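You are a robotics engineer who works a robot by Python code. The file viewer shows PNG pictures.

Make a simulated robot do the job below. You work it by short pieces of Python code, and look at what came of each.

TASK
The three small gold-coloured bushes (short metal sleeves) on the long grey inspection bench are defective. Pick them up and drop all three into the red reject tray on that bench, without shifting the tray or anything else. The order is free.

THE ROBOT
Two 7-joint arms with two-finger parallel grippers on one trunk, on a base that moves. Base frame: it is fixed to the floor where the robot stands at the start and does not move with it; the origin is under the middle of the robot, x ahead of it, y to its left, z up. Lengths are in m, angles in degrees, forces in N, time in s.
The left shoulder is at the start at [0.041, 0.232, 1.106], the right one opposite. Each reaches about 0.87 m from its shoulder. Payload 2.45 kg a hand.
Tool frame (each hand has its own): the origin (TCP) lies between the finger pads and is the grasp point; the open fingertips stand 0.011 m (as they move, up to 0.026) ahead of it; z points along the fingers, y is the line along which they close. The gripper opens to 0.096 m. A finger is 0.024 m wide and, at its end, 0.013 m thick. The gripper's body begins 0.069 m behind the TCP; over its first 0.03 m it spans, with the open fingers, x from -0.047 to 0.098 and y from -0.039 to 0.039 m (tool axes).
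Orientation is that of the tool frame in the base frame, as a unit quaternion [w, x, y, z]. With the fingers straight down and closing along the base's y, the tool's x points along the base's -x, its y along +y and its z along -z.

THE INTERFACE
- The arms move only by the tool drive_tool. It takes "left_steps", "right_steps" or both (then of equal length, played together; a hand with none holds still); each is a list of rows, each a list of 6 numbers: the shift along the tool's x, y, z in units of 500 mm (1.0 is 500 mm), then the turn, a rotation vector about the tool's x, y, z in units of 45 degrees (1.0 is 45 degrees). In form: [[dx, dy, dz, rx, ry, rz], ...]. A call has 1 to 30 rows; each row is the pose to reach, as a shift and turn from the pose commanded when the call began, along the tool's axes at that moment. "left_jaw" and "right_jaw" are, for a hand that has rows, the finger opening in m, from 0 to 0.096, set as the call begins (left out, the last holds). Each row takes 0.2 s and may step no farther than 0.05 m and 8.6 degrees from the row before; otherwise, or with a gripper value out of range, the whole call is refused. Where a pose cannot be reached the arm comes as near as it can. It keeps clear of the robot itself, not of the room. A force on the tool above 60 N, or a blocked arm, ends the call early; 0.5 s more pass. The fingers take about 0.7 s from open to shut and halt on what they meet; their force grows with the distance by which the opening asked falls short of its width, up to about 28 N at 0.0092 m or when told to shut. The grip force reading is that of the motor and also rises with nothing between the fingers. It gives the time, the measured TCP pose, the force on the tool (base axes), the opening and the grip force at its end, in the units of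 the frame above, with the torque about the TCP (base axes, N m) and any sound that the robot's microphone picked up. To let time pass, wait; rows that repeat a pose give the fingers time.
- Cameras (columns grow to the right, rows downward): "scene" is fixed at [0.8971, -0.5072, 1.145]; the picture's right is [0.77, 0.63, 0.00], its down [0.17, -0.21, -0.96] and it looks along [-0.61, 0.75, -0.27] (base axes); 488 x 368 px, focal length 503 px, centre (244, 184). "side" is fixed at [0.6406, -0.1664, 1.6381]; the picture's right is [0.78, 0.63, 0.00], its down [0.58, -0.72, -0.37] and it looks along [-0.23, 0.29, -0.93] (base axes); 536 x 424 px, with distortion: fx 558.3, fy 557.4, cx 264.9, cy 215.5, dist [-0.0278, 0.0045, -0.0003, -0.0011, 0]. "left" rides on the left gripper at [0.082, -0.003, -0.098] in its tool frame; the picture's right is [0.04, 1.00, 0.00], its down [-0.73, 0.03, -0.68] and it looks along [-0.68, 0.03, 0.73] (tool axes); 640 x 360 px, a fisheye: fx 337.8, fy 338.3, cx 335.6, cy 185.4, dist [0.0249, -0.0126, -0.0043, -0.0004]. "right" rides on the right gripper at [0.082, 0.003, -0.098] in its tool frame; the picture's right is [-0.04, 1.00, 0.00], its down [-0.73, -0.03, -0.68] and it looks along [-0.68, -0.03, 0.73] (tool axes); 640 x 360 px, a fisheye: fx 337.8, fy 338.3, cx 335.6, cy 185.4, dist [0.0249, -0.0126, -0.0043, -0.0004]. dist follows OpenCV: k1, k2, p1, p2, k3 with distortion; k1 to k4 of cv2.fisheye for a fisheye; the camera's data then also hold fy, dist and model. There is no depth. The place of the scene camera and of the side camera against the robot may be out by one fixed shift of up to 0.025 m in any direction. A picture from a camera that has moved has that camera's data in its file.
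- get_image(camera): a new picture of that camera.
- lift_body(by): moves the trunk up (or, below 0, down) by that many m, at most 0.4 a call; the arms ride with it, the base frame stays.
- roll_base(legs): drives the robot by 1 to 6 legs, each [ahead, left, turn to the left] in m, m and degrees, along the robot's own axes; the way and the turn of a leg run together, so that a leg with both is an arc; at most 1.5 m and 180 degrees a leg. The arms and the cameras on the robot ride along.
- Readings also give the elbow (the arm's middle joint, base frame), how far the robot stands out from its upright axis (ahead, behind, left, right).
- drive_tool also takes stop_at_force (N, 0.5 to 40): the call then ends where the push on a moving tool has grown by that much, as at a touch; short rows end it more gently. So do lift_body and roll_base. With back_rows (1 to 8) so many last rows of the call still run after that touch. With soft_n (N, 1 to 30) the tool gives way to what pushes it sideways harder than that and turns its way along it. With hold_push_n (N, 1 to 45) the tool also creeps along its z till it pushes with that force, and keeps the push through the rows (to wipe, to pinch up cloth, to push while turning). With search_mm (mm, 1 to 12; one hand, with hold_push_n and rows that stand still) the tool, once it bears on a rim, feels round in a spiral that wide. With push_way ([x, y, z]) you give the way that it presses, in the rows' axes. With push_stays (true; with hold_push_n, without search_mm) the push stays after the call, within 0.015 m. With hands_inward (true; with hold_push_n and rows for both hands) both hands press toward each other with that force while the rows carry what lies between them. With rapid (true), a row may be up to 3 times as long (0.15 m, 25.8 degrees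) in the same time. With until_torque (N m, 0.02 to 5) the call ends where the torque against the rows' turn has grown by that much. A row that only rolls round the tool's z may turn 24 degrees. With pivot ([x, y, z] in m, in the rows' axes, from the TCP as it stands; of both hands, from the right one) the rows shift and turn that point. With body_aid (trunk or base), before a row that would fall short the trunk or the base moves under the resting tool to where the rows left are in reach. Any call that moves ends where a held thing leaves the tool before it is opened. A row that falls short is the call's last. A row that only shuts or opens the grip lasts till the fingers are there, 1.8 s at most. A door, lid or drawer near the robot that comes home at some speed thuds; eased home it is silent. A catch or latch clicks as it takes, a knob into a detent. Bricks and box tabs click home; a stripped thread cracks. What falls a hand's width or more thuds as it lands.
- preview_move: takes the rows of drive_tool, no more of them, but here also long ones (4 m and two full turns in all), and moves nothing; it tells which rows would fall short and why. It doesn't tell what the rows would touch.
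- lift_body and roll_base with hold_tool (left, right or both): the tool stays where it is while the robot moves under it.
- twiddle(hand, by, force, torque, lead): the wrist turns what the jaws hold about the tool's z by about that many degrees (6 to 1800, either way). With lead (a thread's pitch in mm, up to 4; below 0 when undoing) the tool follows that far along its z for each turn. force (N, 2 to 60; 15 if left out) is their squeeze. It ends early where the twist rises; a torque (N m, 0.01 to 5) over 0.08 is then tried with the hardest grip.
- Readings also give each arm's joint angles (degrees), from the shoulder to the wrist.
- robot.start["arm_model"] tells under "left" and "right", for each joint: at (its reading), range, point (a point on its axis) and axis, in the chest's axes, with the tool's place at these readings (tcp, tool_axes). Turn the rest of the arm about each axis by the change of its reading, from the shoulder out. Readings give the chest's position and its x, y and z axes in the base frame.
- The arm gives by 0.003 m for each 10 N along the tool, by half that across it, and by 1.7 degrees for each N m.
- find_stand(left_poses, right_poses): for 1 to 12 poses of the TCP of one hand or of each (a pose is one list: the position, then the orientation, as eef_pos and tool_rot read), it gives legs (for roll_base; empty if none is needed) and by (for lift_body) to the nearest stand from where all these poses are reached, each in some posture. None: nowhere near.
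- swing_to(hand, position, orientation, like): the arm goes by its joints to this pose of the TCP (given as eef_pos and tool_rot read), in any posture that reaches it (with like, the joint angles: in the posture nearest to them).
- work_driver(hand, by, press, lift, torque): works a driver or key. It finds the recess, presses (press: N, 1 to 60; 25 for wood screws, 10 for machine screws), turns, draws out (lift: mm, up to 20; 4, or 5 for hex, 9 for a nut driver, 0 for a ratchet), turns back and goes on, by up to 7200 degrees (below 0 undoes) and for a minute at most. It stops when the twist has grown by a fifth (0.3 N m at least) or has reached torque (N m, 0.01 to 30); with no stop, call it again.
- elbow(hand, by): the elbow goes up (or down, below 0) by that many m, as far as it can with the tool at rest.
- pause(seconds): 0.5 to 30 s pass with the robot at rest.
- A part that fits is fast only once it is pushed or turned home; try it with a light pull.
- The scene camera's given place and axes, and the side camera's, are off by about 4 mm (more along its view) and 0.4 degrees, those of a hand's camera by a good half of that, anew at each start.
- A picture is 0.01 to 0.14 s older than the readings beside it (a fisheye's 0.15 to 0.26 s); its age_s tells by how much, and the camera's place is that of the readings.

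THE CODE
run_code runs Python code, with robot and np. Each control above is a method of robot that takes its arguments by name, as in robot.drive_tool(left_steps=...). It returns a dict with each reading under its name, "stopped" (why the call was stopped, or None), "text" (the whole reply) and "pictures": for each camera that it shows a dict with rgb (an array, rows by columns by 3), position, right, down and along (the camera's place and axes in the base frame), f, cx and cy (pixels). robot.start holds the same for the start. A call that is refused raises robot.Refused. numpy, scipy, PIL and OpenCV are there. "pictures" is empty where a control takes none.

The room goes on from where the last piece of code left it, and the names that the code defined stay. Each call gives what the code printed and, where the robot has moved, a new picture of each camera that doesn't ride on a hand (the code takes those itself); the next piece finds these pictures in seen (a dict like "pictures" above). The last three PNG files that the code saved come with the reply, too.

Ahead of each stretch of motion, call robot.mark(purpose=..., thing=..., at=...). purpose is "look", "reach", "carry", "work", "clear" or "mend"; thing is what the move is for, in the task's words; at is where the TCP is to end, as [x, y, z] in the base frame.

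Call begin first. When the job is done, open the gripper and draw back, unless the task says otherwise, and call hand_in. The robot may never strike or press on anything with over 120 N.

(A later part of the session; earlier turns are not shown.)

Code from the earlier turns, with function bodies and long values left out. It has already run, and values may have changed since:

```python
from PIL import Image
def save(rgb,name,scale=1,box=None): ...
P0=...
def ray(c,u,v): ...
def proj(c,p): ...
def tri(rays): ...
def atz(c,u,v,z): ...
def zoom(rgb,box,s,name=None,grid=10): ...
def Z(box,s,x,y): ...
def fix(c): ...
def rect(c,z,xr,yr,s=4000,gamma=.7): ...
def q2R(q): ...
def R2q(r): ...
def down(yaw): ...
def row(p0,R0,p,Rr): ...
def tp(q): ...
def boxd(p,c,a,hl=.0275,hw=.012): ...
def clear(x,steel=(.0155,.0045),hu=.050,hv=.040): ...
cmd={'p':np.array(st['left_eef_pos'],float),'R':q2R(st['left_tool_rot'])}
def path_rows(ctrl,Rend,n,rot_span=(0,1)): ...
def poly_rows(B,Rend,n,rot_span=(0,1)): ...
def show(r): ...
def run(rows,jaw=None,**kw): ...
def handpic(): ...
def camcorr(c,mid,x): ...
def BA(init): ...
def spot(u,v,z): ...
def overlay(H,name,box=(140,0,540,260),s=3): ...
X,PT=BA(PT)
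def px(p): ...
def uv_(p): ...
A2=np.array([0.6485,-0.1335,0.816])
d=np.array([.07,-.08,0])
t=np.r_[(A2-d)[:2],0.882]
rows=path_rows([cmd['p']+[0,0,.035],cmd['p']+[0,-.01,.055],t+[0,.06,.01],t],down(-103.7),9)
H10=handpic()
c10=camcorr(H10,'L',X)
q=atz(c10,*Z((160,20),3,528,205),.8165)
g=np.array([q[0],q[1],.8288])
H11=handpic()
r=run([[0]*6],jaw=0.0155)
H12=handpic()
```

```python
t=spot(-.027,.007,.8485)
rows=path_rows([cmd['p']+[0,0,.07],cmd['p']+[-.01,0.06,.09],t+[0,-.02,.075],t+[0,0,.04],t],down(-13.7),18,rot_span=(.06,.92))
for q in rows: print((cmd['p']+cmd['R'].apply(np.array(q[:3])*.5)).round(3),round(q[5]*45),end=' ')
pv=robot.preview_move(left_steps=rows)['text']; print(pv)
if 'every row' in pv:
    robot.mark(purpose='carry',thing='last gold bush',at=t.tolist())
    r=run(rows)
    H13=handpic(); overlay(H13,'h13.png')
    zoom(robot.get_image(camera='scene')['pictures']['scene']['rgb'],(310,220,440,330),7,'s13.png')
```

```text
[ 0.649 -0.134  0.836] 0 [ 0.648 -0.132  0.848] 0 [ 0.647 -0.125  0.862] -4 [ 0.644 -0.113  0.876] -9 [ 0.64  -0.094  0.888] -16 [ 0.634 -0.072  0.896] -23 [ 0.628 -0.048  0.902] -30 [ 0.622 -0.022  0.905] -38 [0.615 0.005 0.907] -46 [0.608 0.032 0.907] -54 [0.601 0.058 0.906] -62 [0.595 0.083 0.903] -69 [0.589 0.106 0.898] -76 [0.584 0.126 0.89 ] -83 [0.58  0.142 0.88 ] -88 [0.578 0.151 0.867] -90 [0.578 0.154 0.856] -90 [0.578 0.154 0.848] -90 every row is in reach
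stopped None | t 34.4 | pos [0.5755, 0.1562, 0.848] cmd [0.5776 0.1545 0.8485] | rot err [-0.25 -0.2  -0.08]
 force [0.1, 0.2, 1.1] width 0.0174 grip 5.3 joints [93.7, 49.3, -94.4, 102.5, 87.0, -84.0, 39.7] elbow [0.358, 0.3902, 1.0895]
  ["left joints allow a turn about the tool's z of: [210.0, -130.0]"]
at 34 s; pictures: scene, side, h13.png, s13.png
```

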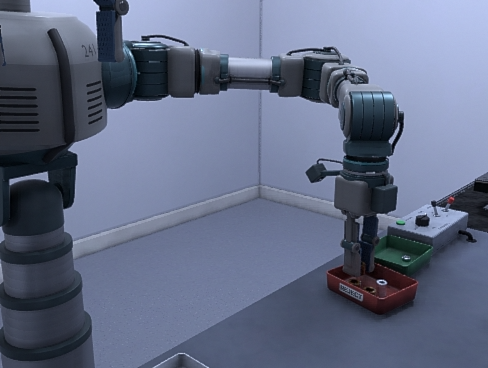

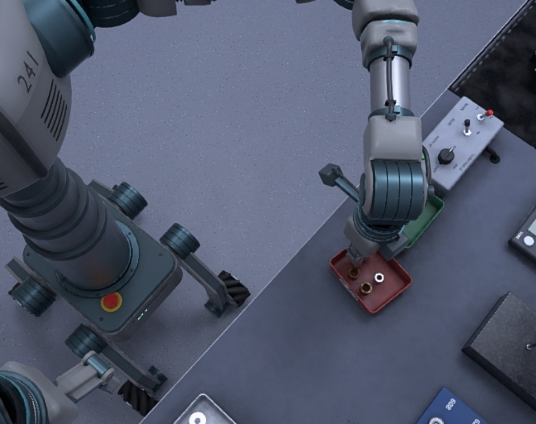

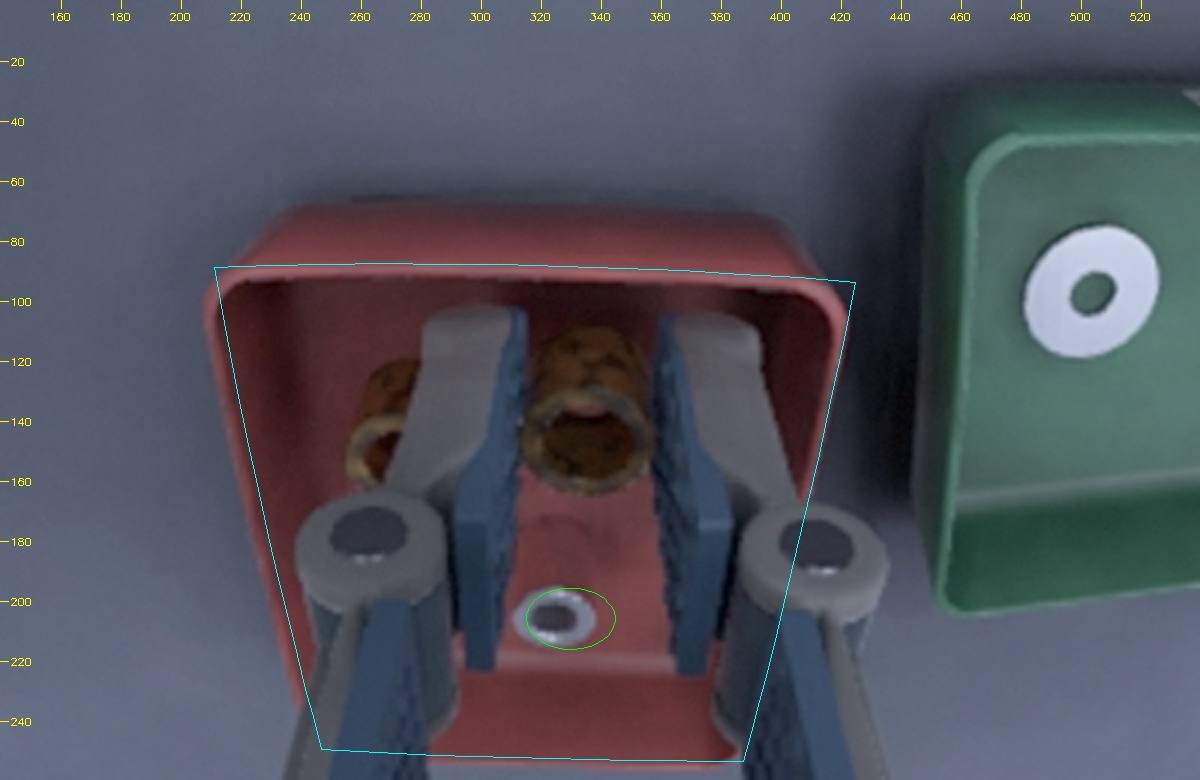

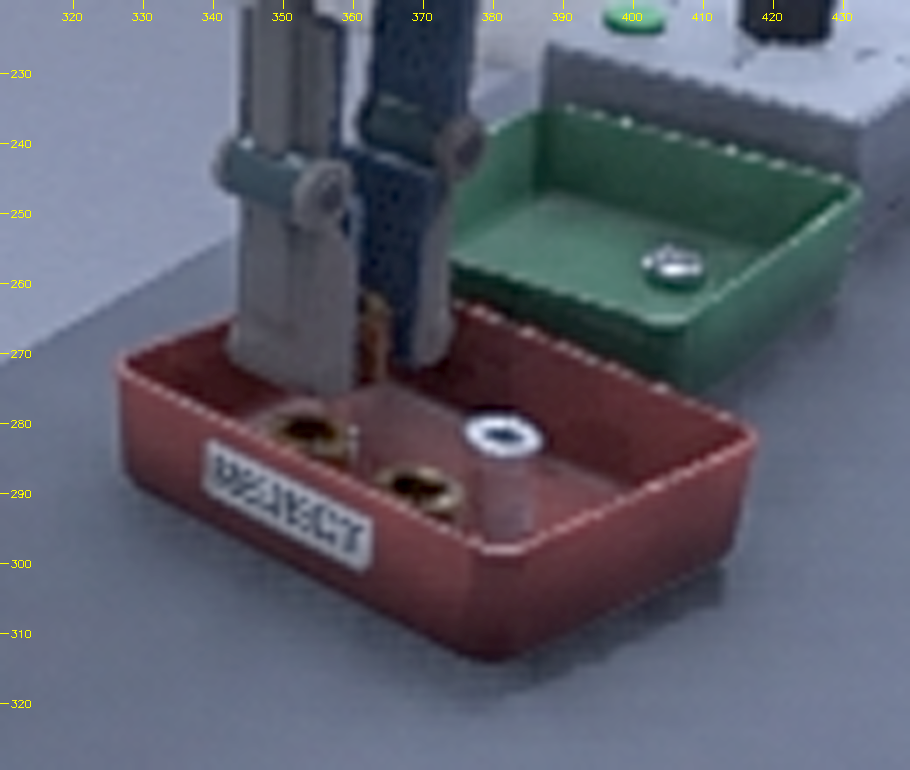

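```python
end=np.array([0.54,0.21,1.0])
robot.mark(purpose='clear',thing='last gold bush',at=end.tolist())
r=run([[0]*6],jaw=0.024)
if r['left_gripper_width']>.021 and r['left_finger_force']<2:
    r=run(path_rows([cmd['p']+[0,0,.04]],down(-13.7),3))
    r=run(path_rows([cmd['p']+[0,0,.06],end],down(-13.7),6),jaw=0.096)
H14=handpic(); overlay(H14,'h14.png',box=(100,0,400,200),s=4)
F={k:robot.get_image(camera=k)['pictures'][k] for k in('scene','side')}
Image.fromarray(np.hstack([zoom(P0['scene']['rgb'],(310,190,480,330),4),zoom(F['scene']['rgb'],(310,190,480,330),4)])).save('cmp_scene.png')
HR3=robot.get_image(camera='right')['pictures']['right']; zoom(HR3['rgb'],(0,0,640,360),2,'hr3.png',grid=0)
```

```text
stopped None | t 35.0 | pos [0.5759, 0.1558, 0.8485] cmd [0.5776 0.1545 0.8485] | rot err [-0.24 -0.09 -0.08]
 force [0.1, -0.5, -0.1] width 0.0237 grip 0.1 joints [93.7, 49.1, -94.4, 102.3, 87.1, -84.1, 39.7] elbow [0.3593, 0.3916, 1.0898]
  ["left joints allow a turn about the tool's z of: [210.0, -130.0]"]
stopped None | t 36.1 | pos [0.577, 0.1565, 0.8881] cmd [0.5776 0.1545 0.8885] | rot err [-0.24 -0.09  0.03]
 force [-0.3, -0.5, -0.5] width 0.0237 grip 0.0 joints [97.4, 49.5, -93.1, 102.8, 90.4, -87.6, 39.6] elbow [0.3543, 0.3912, 1.1081]
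  ["left joints allow a turn about the tool's z of: [210.0, -130.0]"]
stopped None | t 38.4 | pos [0.5374, 0.2123, 1.0006] cmd [0.54 0.21 1.  ] | rot err [-0.34  0.04  0.03]
 force [0.2, -0.5, -0.5] width 0.0959 grip 0.0 joints [105.8, 59.0, -86.2, 107.8, 99.0, -100.0, 36.1] elbow [0.3094, 0.4289, 1.147]
  ["left joints allow a turn about the tool's z of: [210.0, -130.0]"]
at 38 s; pictures: scene, side, h14.png, cmp_scene.png, hr3.png
```

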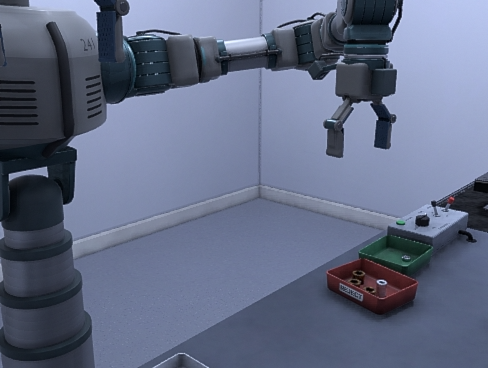

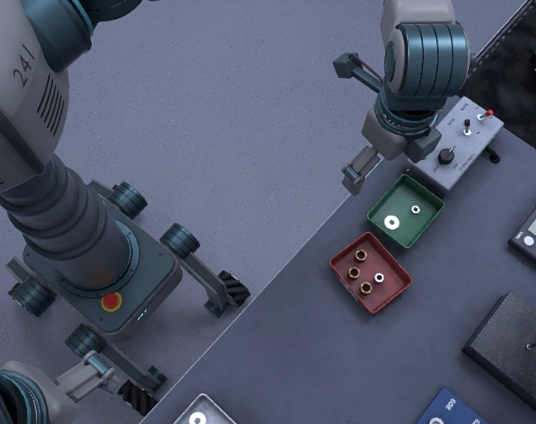

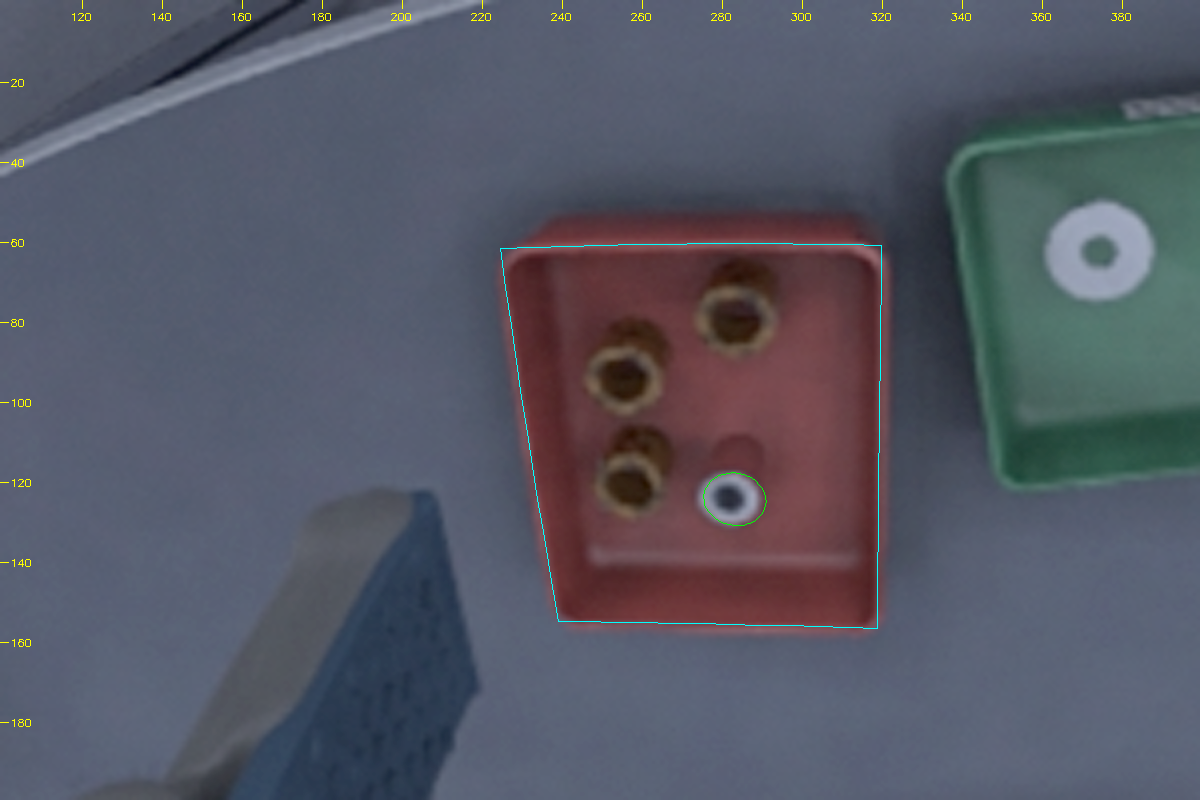

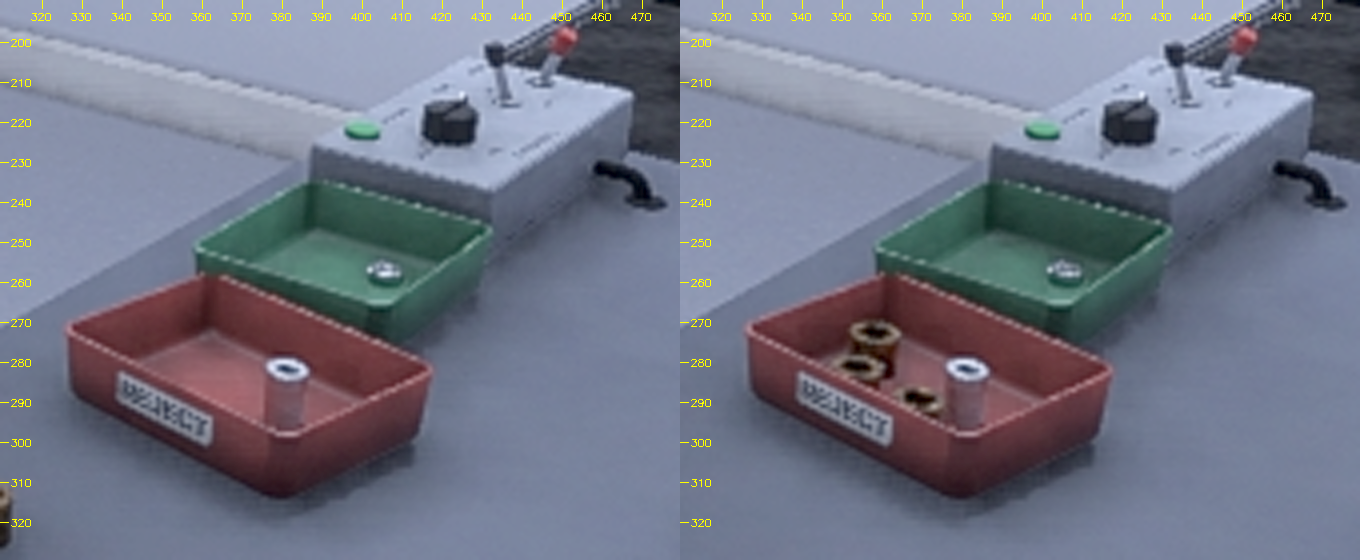

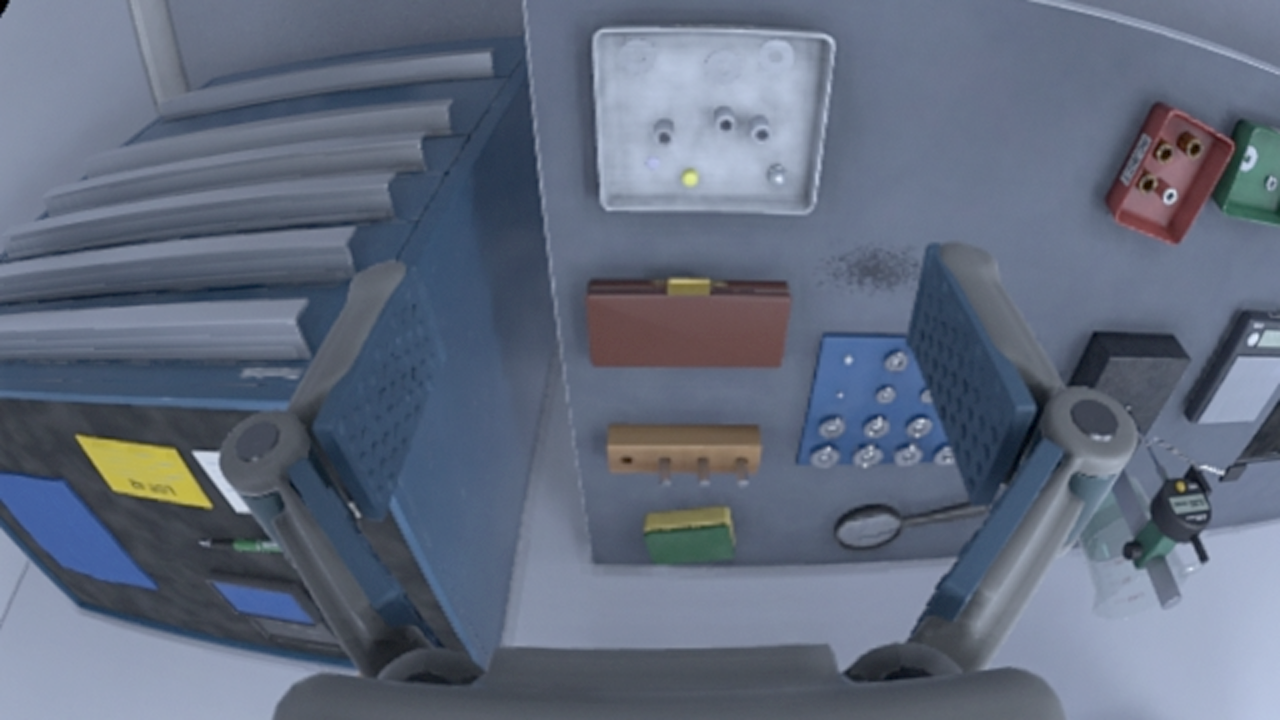

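Request:
hand_in()

```text
Handed in.
```

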